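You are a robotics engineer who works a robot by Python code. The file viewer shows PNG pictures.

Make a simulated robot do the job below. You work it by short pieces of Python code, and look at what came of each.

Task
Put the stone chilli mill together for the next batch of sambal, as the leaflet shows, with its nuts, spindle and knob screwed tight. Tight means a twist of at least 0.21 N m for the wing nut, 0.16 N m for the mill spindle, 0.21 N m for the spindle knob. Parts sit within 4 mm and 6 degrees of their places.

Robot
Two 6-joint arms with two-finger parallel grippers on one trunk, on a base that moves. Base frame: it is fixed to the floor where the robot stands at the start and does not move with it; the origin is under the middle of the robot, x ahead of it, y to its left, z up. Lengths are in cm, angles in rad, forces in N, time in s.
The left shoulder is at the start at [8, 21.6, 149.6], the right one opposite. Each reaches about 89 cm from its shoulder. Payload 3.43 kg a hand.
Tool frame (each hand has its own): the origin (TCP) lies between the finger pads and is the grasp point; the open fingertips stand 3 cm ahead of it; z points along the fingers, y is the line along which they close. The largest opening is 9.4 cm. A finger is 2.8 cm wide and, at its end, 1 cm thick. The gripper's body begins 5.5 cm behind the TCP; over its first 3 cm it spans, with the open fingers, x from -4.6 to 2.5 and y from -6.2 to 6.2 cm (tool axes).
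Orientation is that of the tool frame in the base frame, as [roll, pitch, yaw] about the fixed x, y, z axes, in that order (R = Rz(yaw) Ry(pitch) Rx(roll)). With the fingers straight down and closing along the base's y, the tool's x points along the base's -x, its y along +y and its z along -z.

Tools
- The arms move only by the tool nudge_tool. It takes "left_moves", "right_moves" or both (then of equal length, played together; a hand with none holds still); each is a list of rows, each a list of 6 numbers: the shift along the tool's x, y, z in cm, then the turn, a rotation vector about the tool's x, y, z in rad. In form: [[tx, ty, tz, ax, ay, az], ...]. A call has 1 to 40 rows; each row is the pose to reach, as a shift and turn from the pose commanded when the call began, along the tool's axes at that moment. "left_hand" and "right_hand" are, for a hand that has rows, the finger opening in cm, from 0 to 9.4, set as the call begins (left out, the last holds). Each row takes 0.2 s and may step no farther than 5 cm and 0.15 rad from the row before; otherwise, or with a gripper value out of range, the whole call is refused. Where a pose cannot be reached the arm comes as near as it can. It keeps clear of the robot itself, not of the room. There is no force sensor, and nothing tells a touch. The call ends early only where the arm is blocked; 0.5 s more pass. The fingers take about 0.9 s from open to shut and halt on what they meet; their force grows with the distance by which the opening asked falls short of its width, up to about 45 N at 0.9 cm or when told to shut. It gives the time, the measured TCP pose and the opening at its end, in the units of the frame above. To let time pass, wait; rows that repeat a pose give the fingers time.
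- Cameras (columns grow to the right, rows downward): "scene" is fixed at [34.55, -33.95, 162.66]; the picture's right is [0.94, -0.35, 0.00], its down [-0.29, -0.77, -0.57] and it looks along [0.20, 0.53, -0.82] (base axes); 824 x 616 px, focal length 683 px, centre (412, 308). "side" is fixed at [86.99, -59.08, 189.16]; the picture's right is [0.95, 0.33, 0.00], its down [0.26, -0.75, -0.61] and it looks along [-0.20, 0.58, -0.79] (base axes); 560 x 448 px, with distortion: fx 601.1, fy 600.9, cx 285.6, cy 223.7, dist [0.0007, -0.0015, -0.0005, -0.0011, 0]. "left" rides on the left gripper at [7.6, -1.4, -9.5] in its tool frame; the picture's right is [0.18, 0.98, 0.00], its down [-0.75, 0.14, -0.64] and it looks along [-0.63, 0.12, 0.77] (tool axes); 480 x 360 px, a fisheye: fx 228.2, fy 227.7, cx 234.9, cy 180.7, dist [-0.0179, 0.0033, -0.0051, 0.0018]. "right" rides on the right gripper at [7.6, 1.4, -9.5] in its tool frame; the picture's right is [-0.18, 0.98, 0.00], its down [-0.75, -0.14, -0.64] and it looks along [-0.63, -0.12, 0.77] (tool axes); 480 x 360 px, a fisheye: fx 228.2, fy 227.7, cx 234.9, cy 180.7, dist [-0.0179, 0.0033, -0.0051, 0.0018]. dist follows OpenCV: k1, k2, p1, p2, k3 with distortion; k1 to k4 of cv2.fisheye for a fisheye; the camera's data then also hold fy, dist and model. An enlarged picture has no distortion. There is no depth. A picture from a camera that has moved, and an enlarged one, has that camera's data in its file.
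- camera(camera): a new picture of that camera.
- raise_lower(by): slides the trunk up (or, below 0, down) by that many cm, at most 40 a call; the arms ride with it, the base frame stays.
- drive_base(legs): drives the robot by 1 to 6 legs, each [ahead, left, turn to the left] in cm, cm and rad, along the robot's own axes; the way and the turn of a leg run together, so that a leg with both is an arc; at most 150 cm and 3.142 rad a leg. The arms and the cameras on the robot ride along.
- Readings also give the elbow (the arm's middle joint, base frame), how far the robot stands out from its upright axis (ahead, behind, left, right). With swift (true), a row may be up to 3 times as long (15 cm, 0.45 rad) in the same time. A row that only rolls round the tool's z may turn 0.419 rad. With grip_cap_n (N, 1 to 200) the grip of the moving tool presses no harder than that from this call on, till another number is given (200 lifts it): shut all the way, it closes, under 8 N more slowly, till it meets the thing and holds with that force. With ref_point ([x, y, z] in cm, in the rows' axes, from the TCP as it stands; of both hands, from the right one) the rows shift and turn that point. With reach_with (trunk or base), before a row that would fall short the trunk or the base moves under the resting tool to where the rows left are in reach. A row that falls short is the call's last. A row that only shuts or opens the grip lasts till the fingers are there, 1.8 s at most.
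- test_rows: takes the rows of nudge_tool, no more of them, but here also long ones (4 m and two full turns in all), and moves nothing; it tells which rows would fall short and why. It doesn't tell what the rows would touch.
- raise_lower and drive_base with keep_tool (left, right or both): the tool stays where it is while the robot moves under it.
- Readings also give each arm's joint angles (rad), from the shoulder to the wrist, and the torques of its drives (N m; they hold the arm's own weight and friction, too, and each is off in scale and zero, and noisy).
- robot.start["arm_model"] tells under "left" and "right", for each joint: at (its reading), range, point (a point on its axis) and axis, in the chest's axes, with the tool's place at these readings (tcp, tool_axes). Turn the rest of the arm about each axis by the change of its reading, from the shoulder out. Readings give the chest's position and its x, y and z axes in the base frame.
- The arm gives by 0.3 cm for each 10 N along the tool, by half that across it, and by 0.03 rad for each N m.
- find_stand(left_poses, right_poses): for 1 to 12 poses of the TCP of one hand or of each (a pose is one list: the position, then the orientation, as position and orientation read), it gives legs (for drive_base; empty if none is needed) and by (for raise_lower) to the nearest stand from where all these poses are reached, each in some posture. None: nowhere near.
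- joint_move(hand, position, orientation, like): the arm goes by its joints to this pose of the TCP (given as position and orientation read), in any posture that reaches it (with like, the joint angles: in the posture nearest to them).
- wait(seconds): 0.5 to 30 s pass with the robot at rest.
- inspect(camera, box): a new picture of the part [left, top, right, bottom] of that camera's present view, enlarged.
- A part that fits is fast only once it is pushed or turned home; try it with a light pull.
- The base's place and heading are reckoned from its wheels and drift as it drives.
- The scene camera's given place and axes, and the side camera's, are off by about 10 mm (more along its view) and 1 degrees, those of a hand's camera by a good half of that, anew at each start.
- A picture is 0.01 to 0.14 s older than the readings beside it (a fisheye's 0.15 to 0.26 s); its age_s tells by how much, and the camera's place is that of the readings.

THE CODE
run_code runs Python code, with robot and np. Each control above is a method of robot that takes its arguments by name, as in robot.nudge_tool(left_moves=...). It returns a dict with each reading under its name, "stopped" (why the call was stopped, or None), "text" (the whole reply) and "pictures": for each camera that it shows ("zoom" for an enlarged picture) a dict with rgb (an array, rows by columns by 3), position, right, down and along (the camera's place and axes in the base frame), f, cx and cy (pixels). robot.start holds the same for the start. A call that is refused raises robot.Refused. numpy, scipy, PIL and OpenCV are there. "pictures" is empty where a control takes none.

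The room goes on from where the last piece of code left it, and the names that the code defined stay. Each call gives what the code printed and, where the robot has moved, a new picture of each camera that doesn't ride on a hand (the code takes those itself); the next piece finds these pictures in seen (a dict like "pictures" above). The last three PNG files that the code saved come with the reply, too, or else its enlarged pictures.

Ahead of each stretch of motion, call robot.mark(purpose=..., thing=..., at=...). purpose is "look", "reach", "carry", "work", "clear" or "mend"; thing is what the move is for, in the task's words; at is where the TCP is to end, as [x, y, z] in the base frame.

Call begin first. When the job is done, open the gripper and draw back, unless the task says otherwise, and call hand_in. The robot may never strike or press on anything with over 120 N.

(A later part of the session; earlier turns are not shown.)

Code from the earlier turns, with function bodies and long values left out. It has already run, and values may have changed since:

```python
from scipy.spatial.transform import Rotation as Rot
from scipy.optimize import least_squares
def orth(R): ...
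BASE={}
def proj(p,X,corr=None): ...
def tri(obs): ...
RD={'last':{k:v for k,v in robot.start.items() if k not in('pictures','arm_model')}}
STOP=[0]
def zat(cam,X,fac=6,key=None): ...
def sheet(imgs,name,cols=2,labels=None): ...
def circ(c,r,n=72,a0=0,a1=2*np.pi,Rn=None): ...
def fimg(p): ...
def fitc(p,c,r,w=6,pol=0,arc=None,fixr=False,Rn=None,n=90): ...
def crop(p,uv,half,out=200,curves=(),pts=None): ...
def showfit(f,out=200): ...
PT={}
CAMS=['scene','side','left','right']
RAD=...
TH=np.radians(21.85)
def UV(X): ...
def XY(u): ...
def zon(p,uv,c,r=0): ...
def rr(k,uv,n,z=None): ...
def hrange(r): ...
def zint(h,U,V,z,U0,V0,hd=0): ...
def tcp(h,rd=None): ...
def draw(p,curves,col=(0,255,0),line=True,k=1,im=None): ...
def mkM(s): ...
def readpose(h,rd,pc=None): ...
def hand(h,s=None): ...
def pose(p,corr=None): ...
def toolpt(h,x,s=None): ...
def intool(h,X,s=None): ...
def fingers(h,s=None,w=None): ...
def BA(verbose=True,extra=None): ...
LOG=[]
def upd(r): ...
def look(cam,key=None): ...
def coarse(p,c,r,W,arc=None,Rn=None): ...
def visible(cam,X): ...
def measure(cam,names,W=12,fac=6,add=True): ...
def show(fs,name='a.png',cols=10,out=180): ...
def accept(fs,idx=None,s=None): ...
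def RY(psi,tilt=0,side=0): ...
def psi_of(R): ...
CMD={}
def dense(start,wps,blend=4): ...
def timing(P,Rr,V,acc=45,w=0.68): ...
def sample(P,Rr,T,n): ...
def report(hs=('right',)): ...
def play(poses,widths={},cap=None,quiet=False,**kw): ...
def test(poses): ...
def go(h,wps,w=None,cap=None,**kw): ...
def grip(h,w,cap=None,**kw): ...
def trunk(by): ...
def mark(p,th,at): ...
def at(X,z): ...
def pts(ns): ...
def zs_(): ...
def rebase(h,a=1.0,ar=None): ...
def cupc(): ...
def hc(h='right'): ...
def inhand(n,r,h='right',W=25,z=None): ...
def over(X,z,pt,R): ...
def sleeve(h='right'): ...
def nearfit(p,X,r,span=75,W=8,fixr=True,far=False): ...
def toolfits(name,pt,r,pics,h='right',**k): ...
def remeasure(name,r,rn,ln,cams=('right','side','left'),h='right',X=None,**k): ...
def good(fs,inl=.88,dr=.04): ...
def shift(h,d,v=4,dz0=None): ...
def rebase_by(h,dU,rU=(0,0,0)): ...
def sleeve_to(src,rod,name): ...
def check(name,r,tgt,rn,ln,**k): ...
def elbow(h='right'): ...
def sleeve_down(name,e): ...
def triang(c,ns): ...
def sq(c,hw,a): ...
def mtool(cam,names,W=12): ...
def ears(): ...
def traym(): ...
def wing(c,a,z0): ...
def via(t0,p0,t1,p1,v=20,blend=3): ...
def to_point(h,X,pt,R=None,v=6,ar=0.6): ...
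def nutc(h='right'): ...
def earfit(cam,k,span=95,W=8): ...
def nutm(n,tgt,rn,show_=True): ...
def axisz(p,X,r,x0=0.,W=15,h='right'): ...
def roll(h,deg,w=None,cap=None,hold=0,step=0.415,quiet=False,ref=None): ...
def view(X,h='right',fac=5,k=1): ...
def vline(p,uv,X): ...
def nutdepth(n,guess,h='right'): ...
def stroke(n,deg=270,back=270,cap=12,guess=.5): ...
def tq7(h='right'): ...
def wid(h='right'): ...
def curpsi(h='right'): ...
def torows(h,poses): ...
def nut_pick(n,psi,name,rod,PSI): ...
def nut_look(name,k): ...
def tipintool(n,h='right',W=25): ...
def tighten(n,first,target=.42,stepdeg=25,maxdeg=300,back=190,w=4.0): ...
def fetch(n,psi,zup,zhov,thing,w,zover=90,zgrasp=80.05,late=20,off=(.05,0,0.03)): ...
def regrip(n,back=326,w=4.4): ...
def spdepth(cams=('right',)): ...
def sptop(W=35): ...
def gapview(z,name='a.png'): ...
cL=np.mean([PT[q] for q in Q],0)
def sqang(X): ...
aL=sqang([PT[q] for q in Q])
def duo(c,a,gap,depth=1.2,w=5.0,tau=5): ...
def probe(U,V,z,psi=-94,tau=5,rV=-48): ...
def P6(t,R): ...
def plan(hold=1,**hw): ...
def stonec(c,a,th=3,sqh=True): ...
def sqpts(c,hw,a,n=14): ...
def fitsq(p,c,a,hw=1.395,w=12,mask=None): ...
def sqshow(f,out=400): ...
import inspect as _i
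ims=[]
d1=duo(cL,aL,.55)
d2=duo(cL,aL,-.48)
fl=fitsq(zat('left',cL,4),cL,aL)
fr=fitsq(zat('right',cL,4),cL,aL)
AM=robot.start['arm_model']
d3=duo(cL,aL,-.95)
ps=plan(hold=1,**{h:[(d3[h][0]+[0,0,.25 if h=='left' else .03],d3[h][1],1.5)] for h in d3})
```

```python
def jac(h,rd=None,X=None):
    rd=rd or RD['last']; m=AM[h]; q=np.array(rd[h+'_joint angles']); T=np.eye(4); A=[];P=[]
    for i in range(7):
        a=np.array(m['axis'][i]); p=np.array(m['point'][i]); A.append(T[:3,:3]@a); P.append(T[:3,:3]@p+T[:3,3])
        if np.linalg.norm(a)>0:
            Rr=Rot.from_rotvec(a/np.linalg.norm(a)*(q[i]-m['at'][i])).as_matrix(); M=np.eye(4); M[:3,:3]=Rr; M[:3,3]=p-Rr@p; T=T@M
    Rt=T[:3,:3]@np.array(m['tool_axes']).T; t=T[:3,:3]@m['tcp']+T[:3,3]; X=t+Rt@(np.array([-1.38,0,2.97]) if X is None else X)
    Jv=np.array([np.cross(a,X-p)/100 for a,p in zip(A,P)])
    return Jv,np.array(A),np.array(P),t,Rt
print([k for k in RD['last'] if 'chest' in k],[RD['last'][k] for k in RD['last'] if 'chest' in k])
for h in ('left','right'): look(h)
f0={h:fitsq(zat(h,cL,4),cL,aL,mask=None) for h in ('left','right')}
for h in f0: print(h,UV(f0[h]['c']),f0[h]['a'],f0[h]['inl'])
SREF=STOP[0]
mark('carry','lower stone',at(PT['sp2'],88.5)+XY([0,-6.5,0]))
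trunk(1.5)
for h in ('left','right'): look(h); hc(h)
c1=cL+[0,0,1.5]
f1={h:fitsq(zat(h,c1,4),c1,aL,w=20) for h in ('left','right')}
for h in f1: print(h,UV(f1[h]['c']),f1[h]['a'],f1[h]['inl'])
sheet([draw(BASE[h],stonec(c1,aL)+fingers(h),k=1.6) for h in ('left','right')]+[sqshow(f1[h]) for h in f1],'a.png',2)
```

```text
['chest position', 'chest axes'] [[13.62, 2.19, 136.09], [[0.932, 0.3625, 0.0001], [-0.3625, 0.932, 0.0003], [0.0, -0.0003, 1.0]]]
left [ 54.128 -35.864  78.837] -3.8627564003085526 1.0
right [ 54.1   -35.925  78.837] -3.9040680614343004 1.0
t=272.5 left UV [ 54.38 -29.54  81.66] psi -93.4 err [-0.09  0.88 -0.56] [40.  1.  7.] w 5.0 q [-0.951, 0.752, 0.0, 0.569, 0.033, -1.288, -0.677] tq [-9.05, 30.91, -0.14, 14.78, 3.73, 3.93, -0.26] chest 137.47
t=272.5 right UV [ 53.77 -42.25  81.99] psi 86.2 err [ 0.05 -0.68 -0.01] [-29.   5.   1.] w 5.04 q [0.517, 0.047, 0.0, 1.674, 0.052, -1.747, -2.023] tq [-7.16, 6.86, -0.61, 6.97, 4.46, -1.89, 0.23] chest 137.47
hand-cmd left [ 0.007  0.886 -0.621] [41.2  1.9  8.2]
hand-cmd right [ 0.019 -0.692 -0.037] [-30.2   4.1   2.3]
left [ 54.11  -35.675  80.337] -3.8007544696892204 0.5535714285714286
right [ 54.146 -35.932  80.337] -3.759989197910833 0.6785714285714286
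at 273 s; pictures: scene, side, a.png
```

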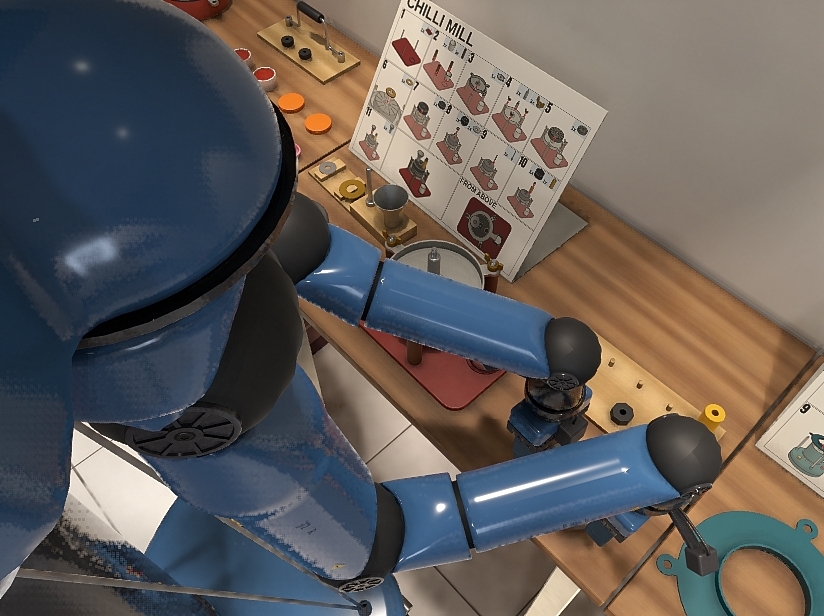

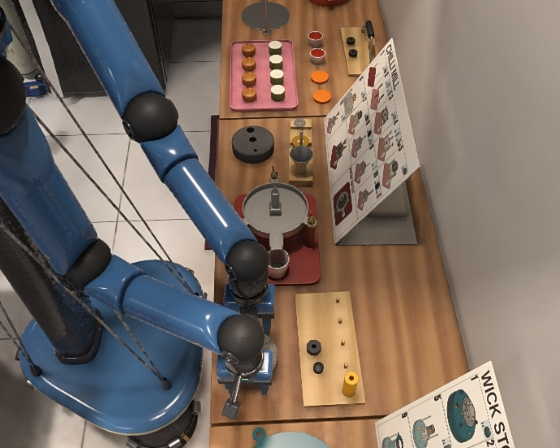

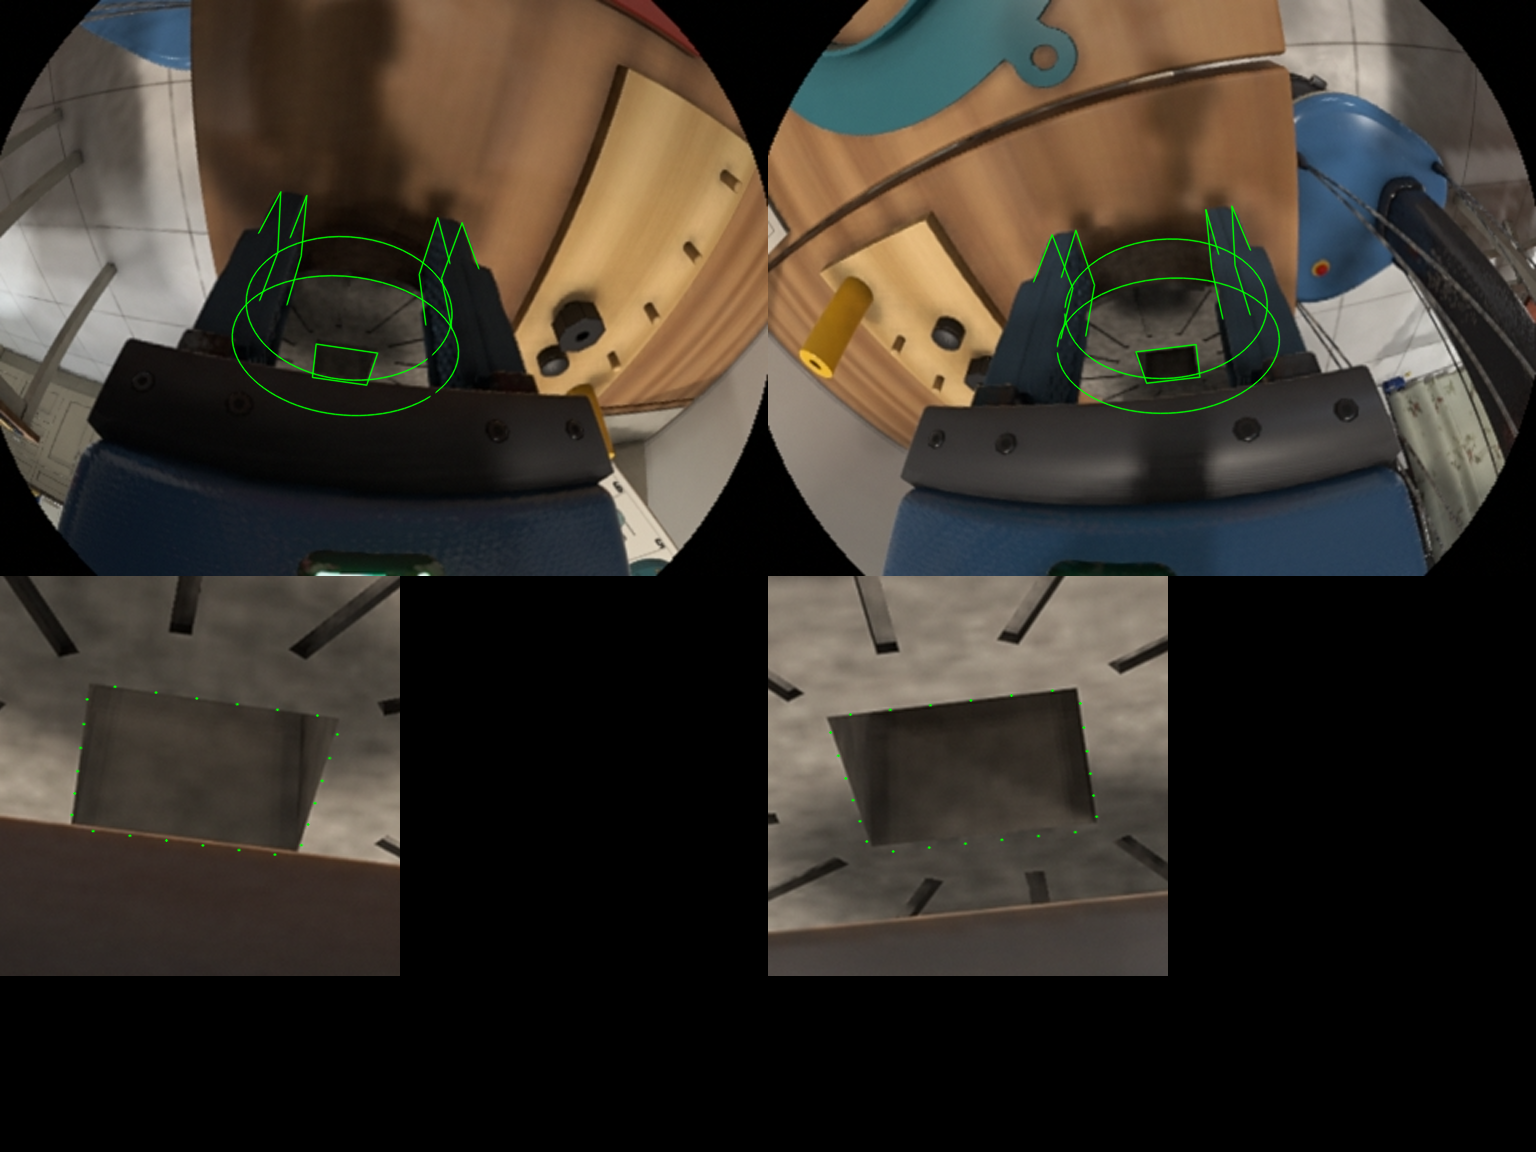

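```python
TIP=np.array([-1.38,0,2.97]); ACT=[0,1,3,4,5,6]
def fk(h,q,rd=None):
    rd=rd or RD['last']; m=AM[h]; T=np.eye(4); T[:3,:3]=orth(np.array(rd['chest axes']).T); T[:3,3]=rd['chest position']; A=[];P=[]
    for i in ACT:
        a=np.array(m['axis'][i]); a/=np.linalg.norm(a); p=np.array(m['point'][i]); A.append(T[:3,:3]@a); P.append(T[:3,:3]@p+T[:3,3])
        Rr=Rot.from_rotvec(a*(q[i]-m['at'][i])).as_matrix(); M=np.eye(4); M[:3,:3]=Rr; M[:3,3]=p-Rr@p; T=T@M
    return T[:3,:3]@m['tcp']+T[:3,3],T[:3,:3]@orth(np.array(m['tool_axes']).T),np.array(A),np.array(P)
def ik(h,t,R,rd=None,q0=None,dz=0):
    q=np.array(q0 if q0 is not None else (rd or RD['last'])[h+'_joint angles'],float); t=np.array(t)-[0,0,dz]
    for _ in range(60):
        t1,R1,A,P=fk(h,q,rd); J=np.c_[np.cross(A,t1-P),A*20].T; e=np.r_[t-t1,20*Rot.from_matrix(R@R1.T).as_rotvec()]
        d=np.linalg.solve(J.T@J+1e-3*np.eye(6),J.T@e); d*=min(1,.2/max(np.abs(d).max(),1e-9)); q[ACT]+=d
        if np.abs(d).max()<1e-5: break
    return q
def defl(h,q,F,c,rd=None):
    t,R,A,P=fk(h,q,rd); X=t+R@TIP; tau=np.cross(A,X-P)@F/100; dq=c*tau/1000
    return np.cross(A,t-P).T@dq,A.T@dq,tau
data=[]
for s,Fq,Fz in((STOP[0]-2,12,0),(STOP[0]-1,23,0),(STOP[0],21.5,3.4)):
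    rd=LOG[s-STOP[0]-1]
    for h,sg in(('left',1),('right',-1)):
        t,R=hand(h,s); tc,Rc=rd['cmd'][h]; v=XY(Rot.from_euler('z',aL,degrees=True).apply([0,sg,0]))
        data.append((h,rd,v*Fq-[0,0,Fz],t-tc,Rot.from_matrix(R@Rc.T).as_rotvec()))
def rs(x):
    o=[]
    for h,rd,F,dt,dr in data:
        a,b,_=defl(h,rd[h+'_joint angles'],F,x[[0,1,2,3,3,3]],rd); o+=[(a-dt)/.07,(b-dr)/.004]
    return np.concatenate(o)
so=least_squares(rs,[1,1,1,6.]); print(so.x,(so.fun**2).mean()); CJ=so.x[[0,1,2,3,3,3]]
for h,rd,F,dt,dr in data:
    a,b,tau=defl(h,rd[h+'_joint angles'],F,CJ,rd); print(h,UV(dt).round(2),UV(a).round(2),(UV(dr)*1000).round(0),(UV(b)*1000).round(0),'tau',(-tau).round(1),np.array(rd[h+'_joint torques'])[ACT])
for h in CMD:
    t,R,_,_=fk(h,RD['last'][h+'_joint angles']); print(h,UV(t-hand(h)[0]))
```

```text
[0.532 0.17  1.246 5.197] 1.5226261037588569
left [ 0.02  0.39 -0.19] [ 0.02  0.51 -0.2 ] [18.  1.  5.] [18.  2. -0.] tau [-4.3  5.5  3.2  1.7  2.2 -0. ] [-4.12 24.04  9.55  1.69  2.53 -0.14]
right [-0.11 -0.41 -0.02] [-0.   -0.39  0.05] [-16.   1.  -3.] [-15.  -1.  -4.] tau [-4.  -3.2 -1.2  2.5 -1.2 -0. ] [-4.89  7.33  7.17  2.62 -1.34  0.15]
left [ 0.05  0.88 -0.43] [ 0.03  0.98 -0.37] [36.  1.  8.] [35.  4. -0.] tau [-8.3 10.5  6.2  3.3  4.1 -0. ] [-9.51 28.47 13.07  3.75  4.3  -0.07]
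right [-0.09 -0.86  0.04] [-0.01 -0.75  0.1 ] [-30.   3.  -2.] [-29.  -2.  -8.] tau [-7.7 -6.  -2.3  4.8 -2.3 -0. ] [-8.18  5.61  6.16  4.91 -2.08  0.23]
left [ 0.01  0.89 -0.62] [-0.01  0.98 -0.4 ] [41.  2.  8.] [34.  5. -1.] tau [-7.7 11.9  6.9  3.1  4.  -0. ] [-9.05 30.91 14.78  3.73  3.93 -0.26]
right [ 0.02 -0.69 -0.04] [-0.04 -0.69  0.04] [-30.   4.   2.] [-27.  -0.  -8.] tau [-7.2 -4.3 -1.1  4.5 -2.2  0. ] [-7.16  6.86  6.97  4.46 -1.89  0.23]
left [ 0.082  0.048 -0.007]
right [ 0.049 -0.062  0.075]
at 273 s; pictures: none, as the robot has not moved
```

```python
SG={'left':1,'right':-1}
class Duo:
    """keeps the virtual stone pose (top centre c, angle a) and the hands' unloaded offsets"""
    def __init__(s,c,a,F,W):
        s.c=np.array(c,float); s.a=a; s.F=F; s.W=W; s.off={}
        Q=s.Q(a)
        for h in SG:
            t,R=CMD[h]; dt,dr,_=defl(h,ik(h,t,R),s.force(h,a),CJ); s.off[h]=(Q.T@(t+dt-s.c),Q.T@Rot.from_rotvec(dr).as_matrix()@R)
    def Q(s,a): return Rot.from_euler('z',TH+np.radians(a)).as_matrix()
    def force(s,h,a): return s.Q(a)@[0,SG[h]*s.F,0]-[0,0,s.W/2]
    def poses(s,path,adj=None):
        o={}
        for h in SG:
            q=None; o[h]=[]
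            for k,(c,a) in enumerate(path):
                Q=s.Q(a); u=min(1,(k+1)/max(1,min(len(path)-1,6)))
                t=c+Q@(s.off[h][0]+u*np.array((adj or {}).get(h,[0,0,0]))); R=Q@s.off[h][1]; q=ik(h,t,R,q0=q)
                dt,dr,_=defl(h,q,s.force(h,a),CJ); o[h].append((t-dt,Rot.from_rotvec(-dr).as_matrix()@R))
        return o
    def path(s,wps,hold=1):
        d=dense((s.c,s.Q(s.a)),[(np.array(w[0],float),s.Q(w[1]))+tuple(w[2:]) for w in wps]); T=timing(*d); n=max(1,int(np.ceil(T[-1]/.2)))
        o=[(p,np.degrees(np.arctan2(R[1,0],R[0,0])-TH)) for p,R in sample(d[0],d[1],T,n)]
        return o+[o[-1]]*hold
    def go(s,wps,adj=None,hold=1,dry=False):
        pa=s.path(wps,hold); ps=s.poses(pa,adj); tx=test(ps)
        if dry: print(len(pa),tx); return pa,ps
        assert 'short' not in tx,tx
        play(ps); s.c,s.a=pa[-1][0].copy(),pa[-1][1]
        for h,d in (adj or {}).items(): s.off[h]=(s.off[h][0]+d,s.off[h][1])
        print('squeeze',squeeze())
def squeeze():
    return [round(float(np.hypot(RD['last'][h+'_joint torques'][4]-z[0],RD['last'][h+'_joint torques'][5]-z[1])/.235),1) for h,z in(('left',(.1,.2)),('right',(.02,-.17)))]
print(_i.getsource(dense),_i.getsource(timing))
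print(squeeze())
trunk(12); print(squeeze())
cN=at(XY([54.13,-35.83,0]),80.18+12)
DU=Duo(cN,-3.8,22,6.8)
tg=at(PT['sp2'],96.2)
mid=at(cN+(tg-cN)*.5,96.4)
pa,ps=DU.go([(mid,-2,11,6),(tg,-.4,11)],adj={'left':np.array([0,0,.12])},dry=True)
for (c,a),l,r in list(zip(pa,ps['left'],ps['right'])): print(UV(c).round(2),round(a,1),UV(l[0]-c).round(2),UV(r[0]-c).round(2))
```

```text
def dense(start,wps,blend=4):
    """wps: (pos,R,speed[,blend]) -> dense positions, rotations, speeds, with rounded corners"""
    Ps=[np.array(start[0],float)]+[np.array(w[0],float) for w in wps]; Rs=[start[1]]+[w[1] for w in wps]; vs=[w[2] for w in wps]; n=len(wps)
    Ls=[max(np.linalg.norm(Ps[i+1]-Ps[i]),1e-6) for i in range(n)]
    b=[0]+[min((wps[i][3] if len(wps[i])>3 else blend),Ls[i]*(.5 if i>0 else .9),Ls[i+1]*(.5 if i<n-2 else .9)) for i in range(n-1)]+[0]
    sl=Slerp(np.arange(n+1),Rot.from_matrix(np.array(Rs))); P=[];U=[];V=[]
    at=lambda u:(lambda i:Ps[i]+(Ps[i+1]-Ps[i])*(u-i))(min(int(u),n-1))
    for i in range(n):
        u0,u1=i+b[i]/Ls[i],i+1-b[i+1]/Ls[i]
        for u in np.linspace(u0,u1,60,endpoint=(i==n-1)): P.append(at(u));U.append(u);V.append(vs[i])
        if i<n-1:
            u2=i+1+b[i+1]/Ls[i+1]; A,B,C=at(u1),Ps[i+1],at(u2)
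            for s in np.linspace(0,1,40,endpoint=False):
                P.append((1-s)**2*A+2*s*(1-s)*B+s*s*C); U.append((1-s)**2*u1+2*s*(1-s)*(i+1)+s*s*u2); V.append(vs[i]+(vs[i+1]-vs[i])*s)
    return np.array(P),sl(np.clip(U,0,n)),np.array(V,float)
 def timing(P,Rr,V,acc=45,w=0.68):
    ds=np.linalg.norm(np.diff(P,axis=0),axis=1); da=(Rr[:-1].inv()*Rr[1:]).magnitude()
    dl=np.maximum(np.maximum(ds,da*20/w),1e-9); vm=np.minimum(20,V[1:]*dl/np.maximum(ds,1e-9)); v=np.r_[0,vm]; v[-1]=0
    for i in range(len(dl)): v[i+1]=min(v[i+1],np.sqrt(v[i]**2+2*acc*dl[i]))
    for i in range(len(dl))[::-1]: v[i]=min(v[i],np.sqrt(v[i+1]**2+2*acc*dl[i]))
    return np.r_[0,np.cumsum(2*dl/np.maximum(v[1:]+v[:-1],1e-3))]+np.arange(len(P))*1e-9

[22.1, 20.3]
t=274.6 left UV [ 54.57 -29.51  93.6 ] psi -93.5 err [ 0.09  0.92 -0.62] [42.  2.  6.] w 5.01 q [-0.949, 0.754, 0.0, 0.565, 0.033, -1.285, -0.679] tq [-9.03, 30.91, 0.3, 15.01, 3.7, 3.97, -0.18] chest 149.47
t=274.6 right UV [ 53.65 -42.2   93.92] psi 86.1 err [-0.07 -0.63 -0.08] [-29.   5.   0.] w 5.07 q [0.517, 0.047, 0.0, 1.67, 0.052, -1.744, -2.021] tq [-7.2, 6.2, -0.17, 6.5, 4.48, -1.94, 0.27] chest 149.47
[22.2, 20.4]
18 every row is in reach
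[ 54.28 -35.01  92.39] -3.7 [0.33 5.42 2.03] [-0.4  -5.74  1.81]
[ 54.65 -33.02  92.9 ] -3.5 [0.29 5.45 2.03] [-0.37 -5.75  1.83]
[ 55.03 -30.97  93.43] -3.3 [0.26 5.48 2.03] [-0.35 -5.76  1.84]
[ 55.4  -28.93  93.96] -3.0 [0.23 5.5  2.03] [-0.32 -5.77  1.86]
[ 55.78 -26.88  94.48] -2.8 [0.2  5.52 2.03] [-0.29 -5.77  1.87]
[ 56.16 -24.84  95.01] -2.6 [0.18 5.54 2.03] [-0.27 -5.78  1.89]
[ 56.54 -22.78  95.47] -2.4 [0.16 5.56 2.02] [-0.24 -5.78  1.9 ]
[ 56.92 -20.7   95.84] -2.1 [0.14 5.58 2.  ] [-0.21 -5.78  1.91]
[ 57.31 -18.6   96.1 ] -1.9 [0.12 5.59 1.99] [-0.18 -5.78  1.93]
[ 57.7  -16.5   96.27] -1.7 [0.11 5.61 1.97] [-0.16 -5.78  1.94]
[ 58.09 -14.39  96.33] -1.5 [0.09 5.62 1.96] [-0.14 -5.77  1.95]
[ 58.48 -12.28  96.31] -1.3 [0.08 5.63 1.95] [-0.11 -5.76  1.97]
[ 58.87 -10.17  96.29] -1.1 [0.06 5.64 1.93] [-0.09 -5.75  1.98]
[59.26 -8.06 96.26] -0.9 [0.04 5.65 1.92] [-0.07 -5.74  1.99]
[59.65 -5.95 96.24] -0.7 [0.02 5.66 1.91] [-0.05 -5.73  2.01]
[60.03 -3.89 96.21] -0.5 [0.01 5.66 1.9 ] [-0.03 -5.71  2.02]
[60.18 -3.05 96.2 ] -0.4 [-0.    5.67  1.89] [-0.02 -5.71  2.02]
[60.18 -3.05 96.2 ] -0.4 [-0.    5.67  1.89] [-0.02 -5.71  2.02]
at 275 s; pictures: scene, side
```

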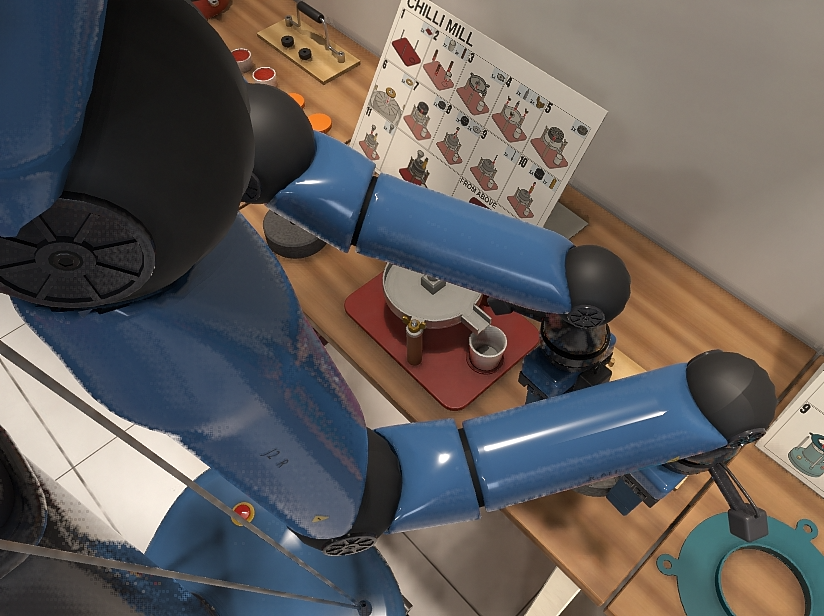

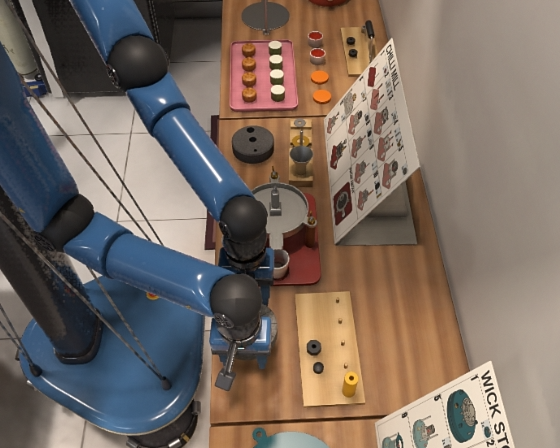

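```python
sprev=STOP[0]-1
ok=True
for h in SG:
    look(h); X=toolpt(h,intool(h,f1[h]['c'],sprev)); f=fitsq(zat(h,X,4),X,aL,w=12); d=intool(h,f['c'])-intool(h,f1[h]['c'],sprev); print(h,d,f['inl']); ok&=np.linalg.norm(d)<.06
if ok:
    DU.go([(mid,-2,11,6),(tg,-.4,11)],adj={'left':np.array([0,0,.12])})
    for c in CAMS: look(c)
    sheet([draw(BASE[h],stonec(DU.c,DU.a)+fingers(h),k=1.6) for h in SG]+[zat(h,DU.c,3) for h in SG],'a.png',2)
```

```text
left [ 0.018  0.006 -0.001] 0.5
right [-0.01  -0.006  0.001] 0.7142857142857143
t=278.4 left UV [60.1   3.4  97.88] psi -90.4 err [-0.08  0.78 -0.21] [32. -2. 13.] w 5.03 q [-0.344, 0.15, 0.0, 1.663, 0.047, -1.796, -1.211] tq [-9.46, 14.94, -0.05, 10.84, 5.29, 1.53, -0.3] chest 149.58
t=278.4 right UV [60.04 -9.41 98.08] psi 89.3 err [-0.12 -0.65 -0.14] [-37.   9.  -5.] w 5.09 q [-0.361, 0.162, 0.0, 1.656, 0.049, -1.801, -1.197] tq [-7.79, 18.3, -0.19, 10.44, 4.44, 2.23, 0.03] chest 149.58
squeeze [22.8, 21.4]
at 278 s; pictures: scene, side, a.png
```

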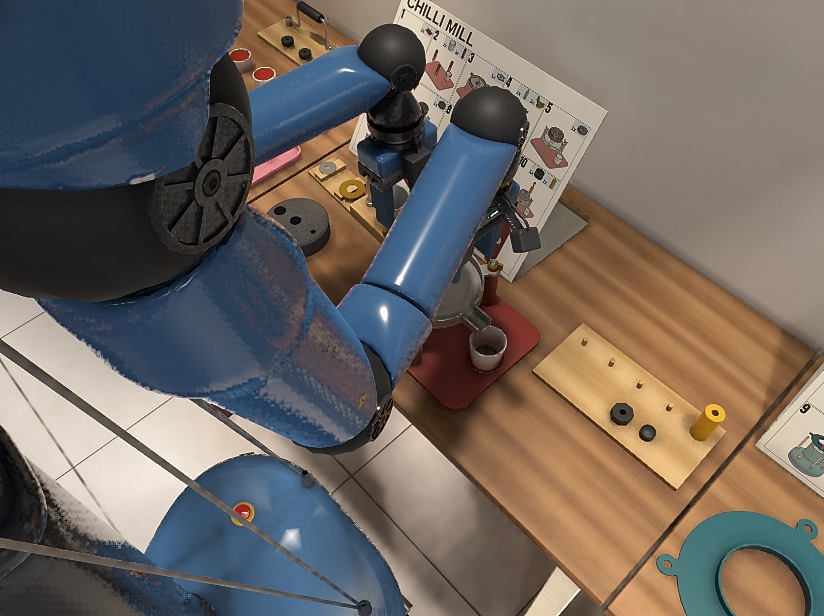

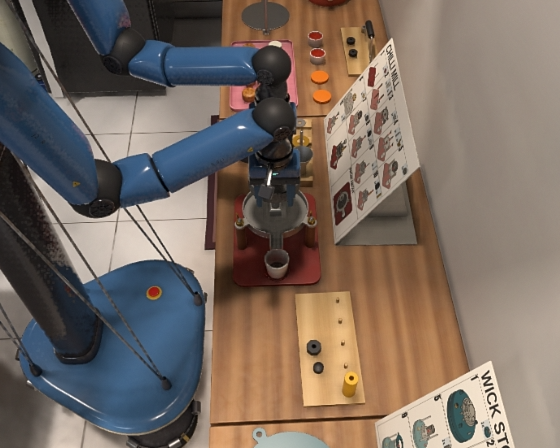

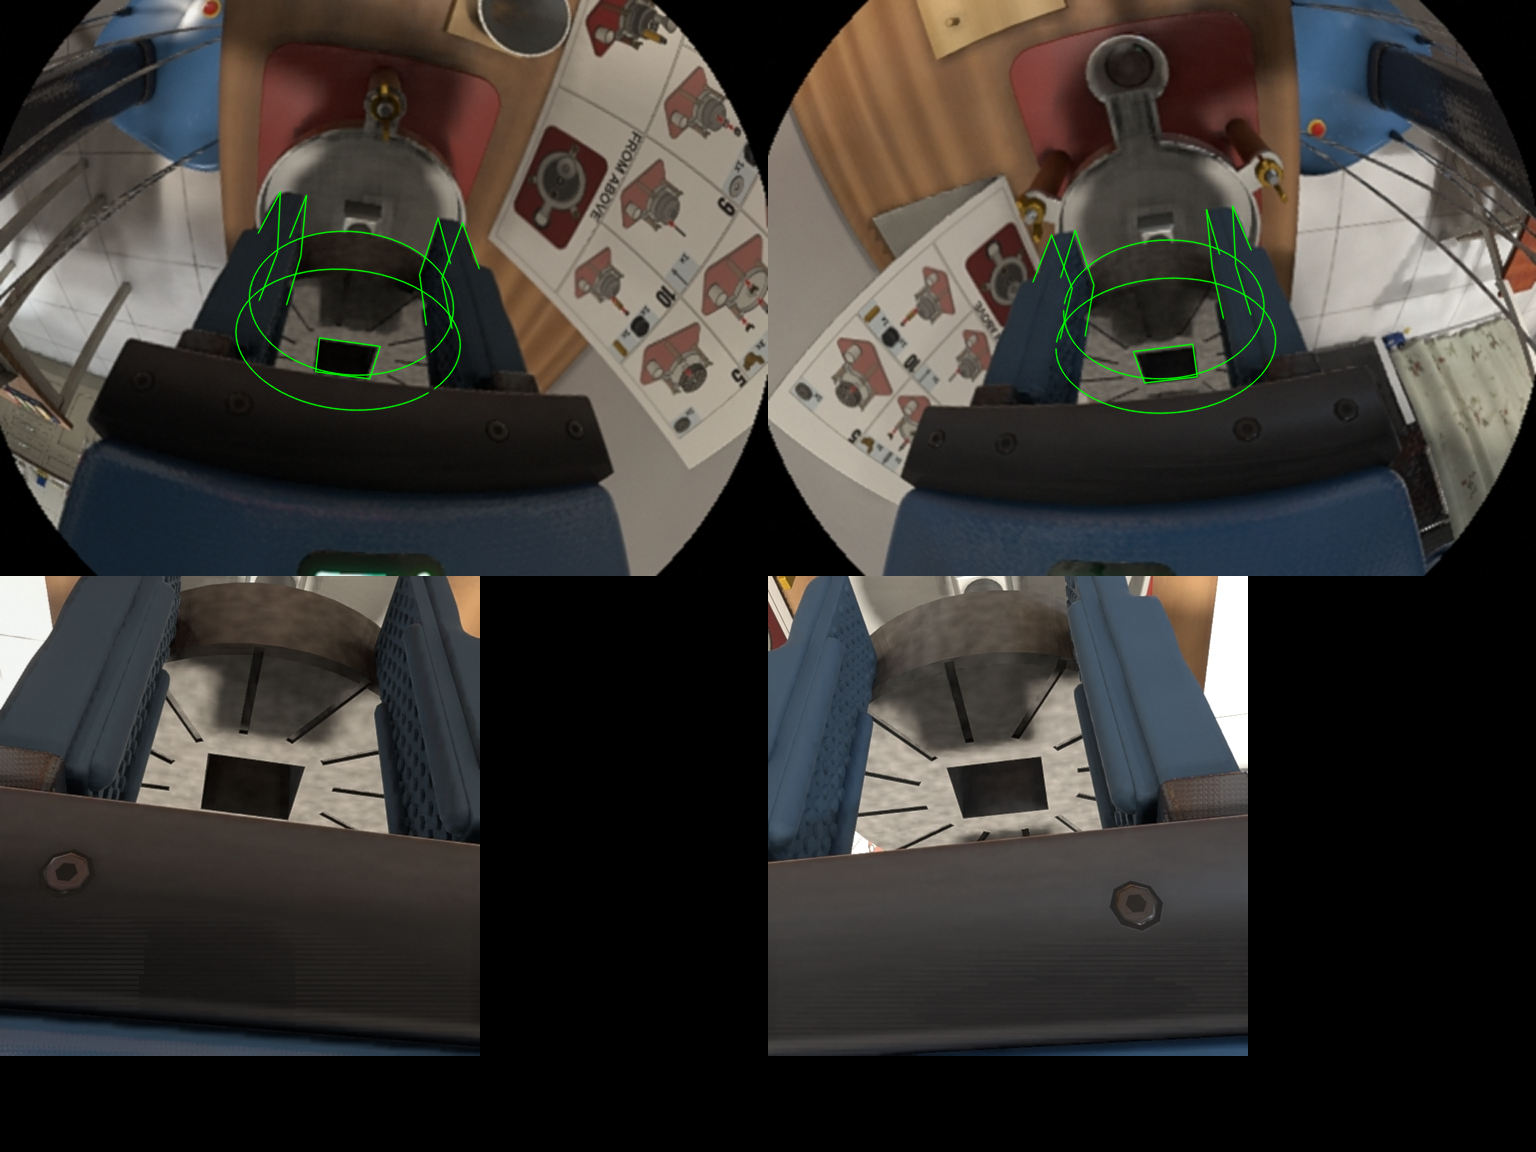

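```python
fs=measure('left',['rodL','fun'],W=15)+measure('right',['rodF','rodN','cup2'],W=15)
show(fs,'a.png',out=260)
def sq2(c,a,w=14):
    c=np.array(c,float)
    for it in range(2):
        pp={h:zat(h,c,4) for h in SG} if it==0 else pp
        f={h:fitsq(pp[h],c,a,w=w) for h in SG}
        X,_=tri([(pp[h],proj(pp[h],f[h]['c'])[0]) for h in SG]); c=X; a=np.mean([f[h]['a'] for h in SG])
    print('hole',UV(c),'a',[round(f[h]['a'],2) for h in SG],'inl',[round(f[h]['inl'],2) for h in SG],'diff',UV(f['left']['c']-f['right']['c']))
    return c,a,f
c,a,f=sq2(DU.c,DU.a)
sheet([sqshow(f[h]) for h in SG],'b.png',2)
print([ (n,RAD.get(n)) for n in PT])
```

```text
hole [60.088 -2.994 96.294] a [np.float64(-0.74), np.float64(-0.68)] inl [np.float64(1.0), np.float64(1.0)] diff [-0.019 -0.006  0.   ]
[('bw', 0.98), ('cup', 2.71), ('earF', 0.535), ('earL', 0.535), ('earN', 0.535), ('feed', 1.04), ('fun', 2.82), ('knob', 0.42), ('pin', 0.27), ('q1', None), ('q2', None), ('q3', None), ('q4', None), ('ring', 2.4), ('rodF', 0.3), ('rodL', 0.3), ('rodN', 0.3), ('sl1', 0.455), ('sl2', 0.455), ('sl3', 0.455), ('small', 0.45), ('spt', 0.3), ('stud', 0.3), ('sw', 0.5), ('uc', 0.975), ('wn1', 0.48), ('wn2', 0.48), ('wn3', 0.48), ('yel', 0.455), ('@Lpad-11', None), ('@Lpad-1-1', None), ('@Lpad11', None), ('@Lpad1-1', None), ('@Rpad-11', None), ('@Rpad-1-1', None), ('@Rpad11', None), ('@Rpad1-1', None), ('cup2', 2.71), ('sl2b', 0.457), ('@Rb1', None), ('@Rb2', None), ('@Rb3', None), ('@RearL', 0.535), ('@RearN', 0.535), ('@RearF', 0.535), ('@Rstud', 0.3), ('stud2', 0.3), ('@Rn1', 0.48), ('eL', 1.1), ('eN', 1.1), ('eF', 1.1), ('@Rn2', 0.48), ('@Rn3', 0.48), ('@Rst', 0.3), ('@Rsb', None), ('sp2', 0.3)]
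at 278 s; pictures: a.png, b.png
```

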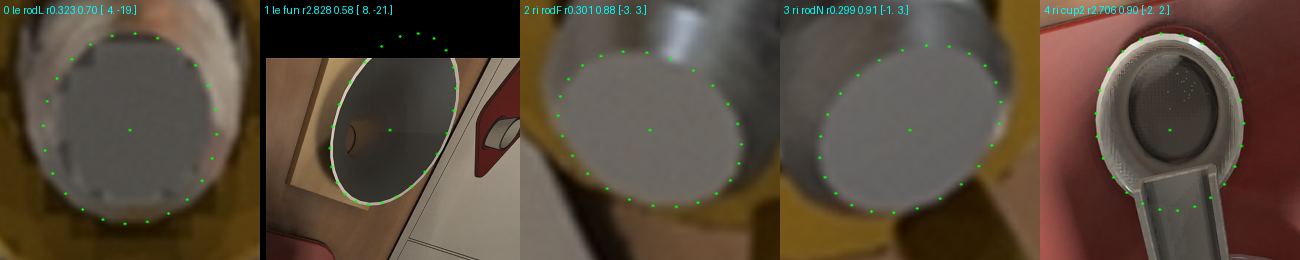

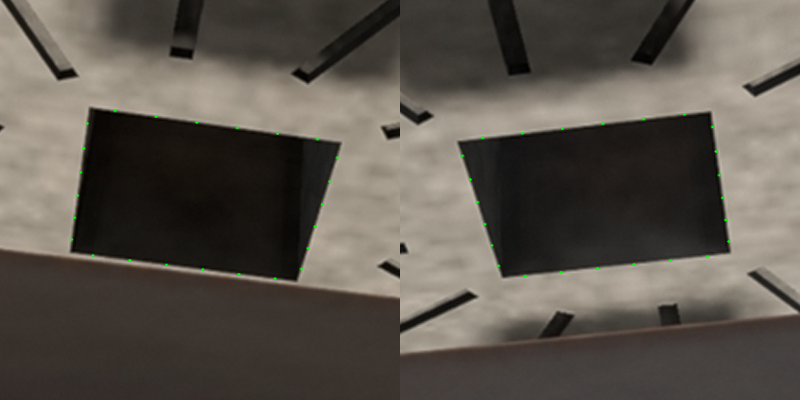

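```python
t2=at(DU.c+XY([.07,-.04,0]),89.45)
DU.go([(t2,-.2,6)])
for c_ in CAMS: look(c_)
fs=measure('left',['rodL','sp2'],W=22)+measure('right',['rodF','rodN','cup2','sp2'],W=15)
show(fs,'a.png',out=260)
pp={h:zat(h,DU.c,4) for h in SG}
sheet([draw(pp[h],[sq(DU.c,1.4,DU.a),circ(at(PT['sp2'],DU.c[2]),.89),circ(at(PT['sp2'],90.55),.89)],k=1.5) for h in SG],'b.png',2)
```

```text
t=280.2 left UV [60.08  3.22 91.08] psi -90.0 err [-0.18  0.69 -0.29] [31. -0. 11.] w 5.09 q [-0.344, 0.15, 0.0, 1.45, 0.047, -1.587, -1.213] tq [-8.82, 16.0, -0.39, 11.27, 5.0, 1.63, -0.1] chest 149.58
t=280.2 right UV [60.04 -9.51 91.17] psi 89.5 err [-0.24 -0.75 -0.33] [-34.   5.  -0.] w 5.09 q [-0.356, 0.155, 0.0, 1.452, 0.051, -1.587, -1.216] tq [-7.61, 17.32, -0.17, 10.73, 4.21, 1.8, 0.19] chest 149.58
squeeze [21.7, 19.7]
at 280 s; pictures: scene, side, a.png, b.png
```

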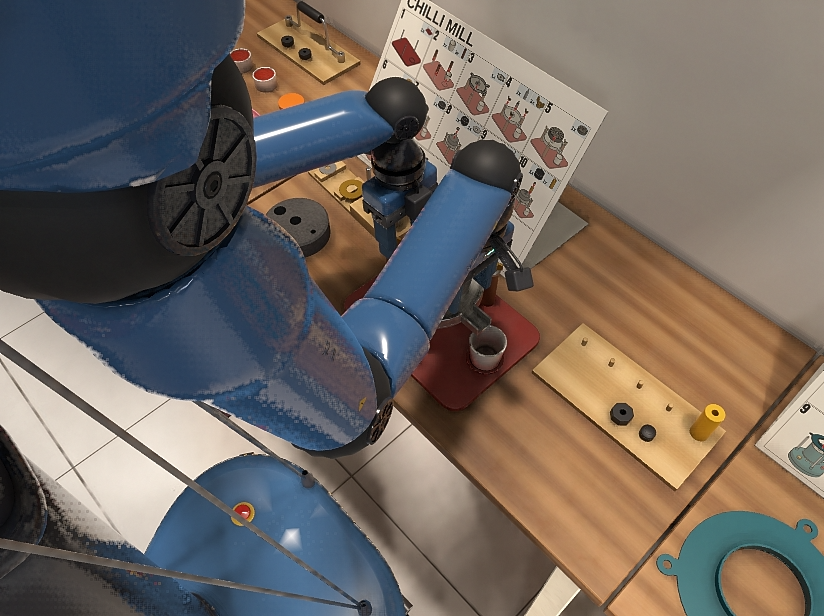

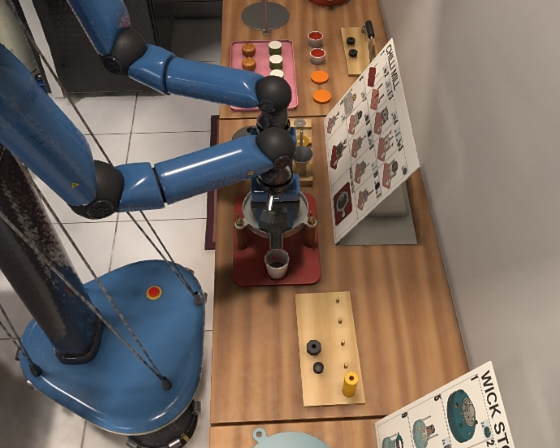

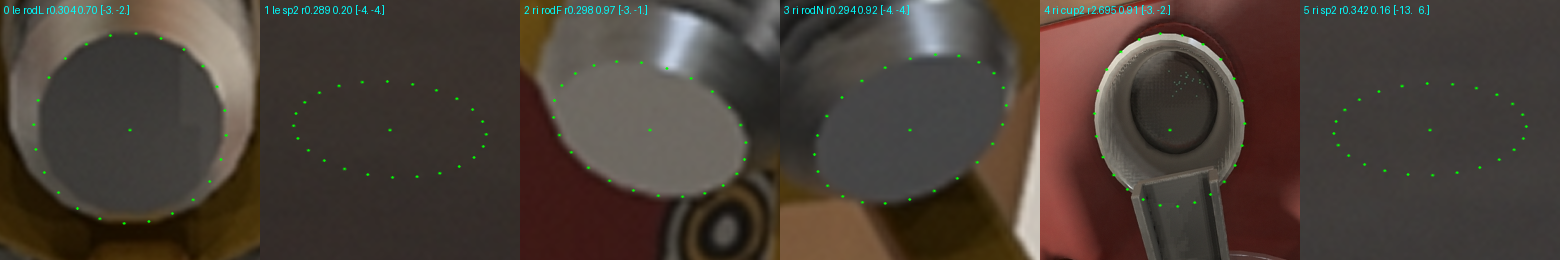

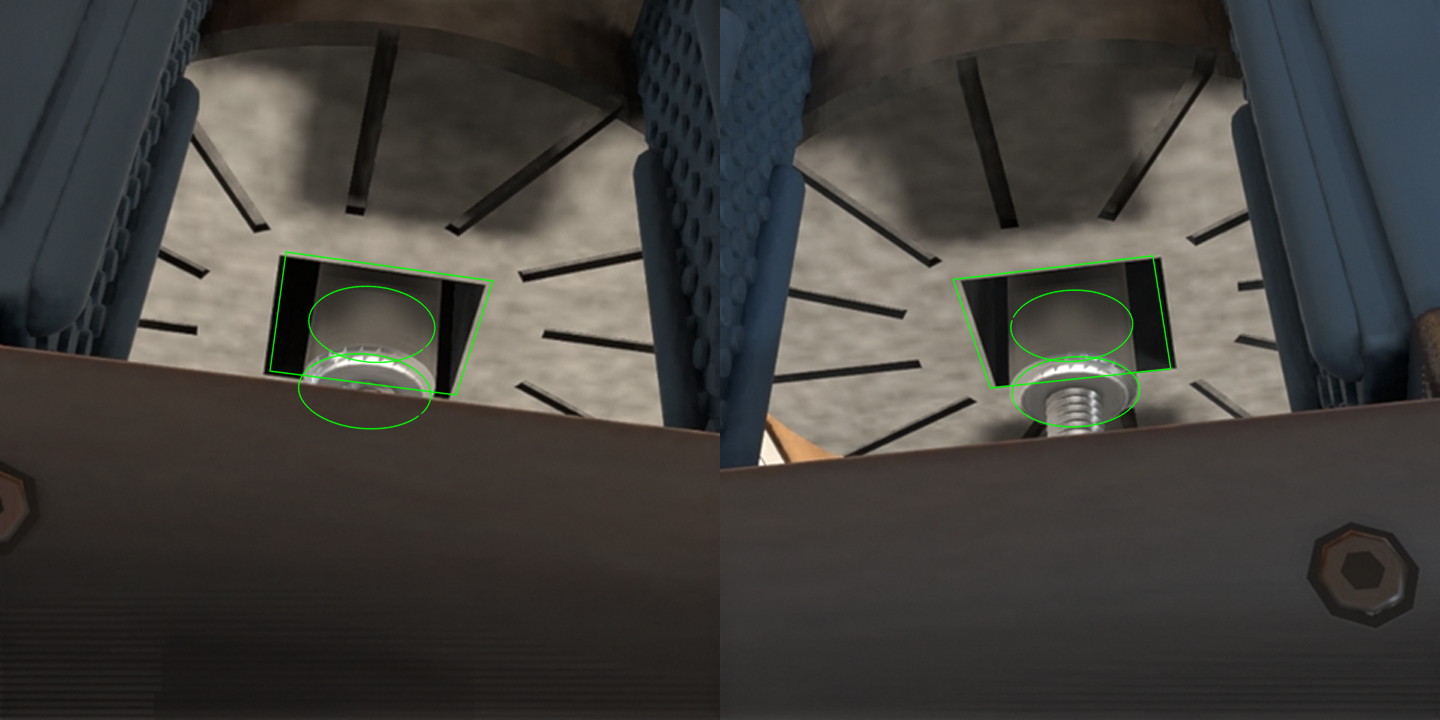

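```python
accept(fs,[0,2,3,4],s=.8); BA(False)
mk=lambda p:None
c,a,f=sq2(DU.c,DU.a)
print('spindle',UV(PT['sp2']),UV(PT['stud2']))
def tips(): return {h:UV(toolpt(h,TIP)).round(2) for h in SG}
print(tips(),{h:UV(toolpt(h,TIP,SREF)).round(2) for h in SG})
sheet([draw(pp[h],[sq(c,1.4,a),circ(at(PT['sp2'],90.55),.74),circ(at(PT['sp2'],90.40),.89)],k=1.5) for h in SG],'b.png',2)
```

```text
hole [60.15  -3.072 89.539] a [np.float64(-0.49), np.float64(-0.64)] inl [np.float64(0.82), np.float64(0.79)] diff [ 0.081 -0.023  0.   ]
spindle [60.182 -3.048 92.341] [60.218 -3.031 87.127]
{'left': array([60.18,  1.69, 88.1 ]), 'right': array([60.05, -7.97, 88.35])} {'left': array([ 54.4 , -31.06,  77.4 ]), 'right': array([ 53.7 , -40.86,  77.66])}
at 280 s; pictures: b.png
```

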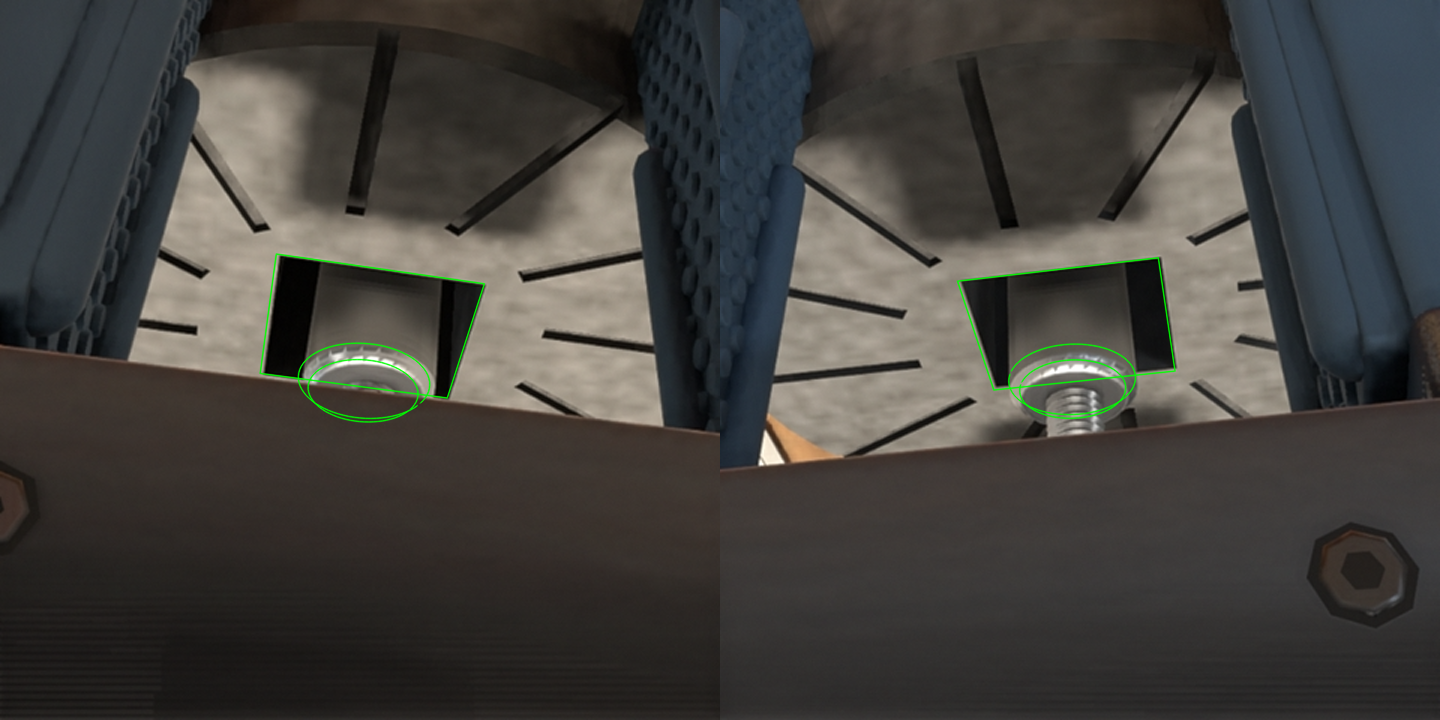

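```python
t3=DU.c+XY([.05,.03,-2.62])
DU.go([(t3,-.1,3)],adj={'left':np.array([0,0,.05])})
for c_ in CAMS: look(c_)
fs=measure('left',['rodL'],W=22)+measure('right',['rodF','rodN','cup2'],W=15)
accept(fs,good(fs,.65),s=.8); BA(False)
print(tips())
pp={h:zat(h,DU.c,3) for h in SG}
sheet([draw(pp[h],[sq(at(PT['sp2'],86.85),1.4,-.4),circ(at(PT['sp2'],86.85),5.3)],k=1.5) for h in SG],'b.png',2)
show(fs,'a.png',out=260)
```

```text
t=281.5 left UV [60.21  3.33 88.7 ] psi -89.8 err [-0.12  0.77 -0.11] [31. -2.  9.] w 5.09 q [-0.342, 0.161, 0.0, 1.365, 0.047, -1.508, -1.218] tq [-8.19, 16.12, -0.47, 10.44, 4.94, 1.5, -0.28] chest 149.59
t=281.5 right UV [60.19 -9.43 88.63] psi 89.6 err [-0.17 -0.71 -0.26] [-34.   5.   2.] w 5.1 q [-0.358, 0.169, 0.0, 1.353, 0.051, -1.501, -1.222] tq [-7.32, 18.44, -0.25, 9.67, 4.24, 1.91, 0.18] chest 149.59
squeeze [21.3, 20.0]
{'left': array([60.18,  1.67, 85.79]), 'right': array([60.13, -7.96, 85.8 ])}
at 282 s; pictures: scene, side, b.png, a.png
```

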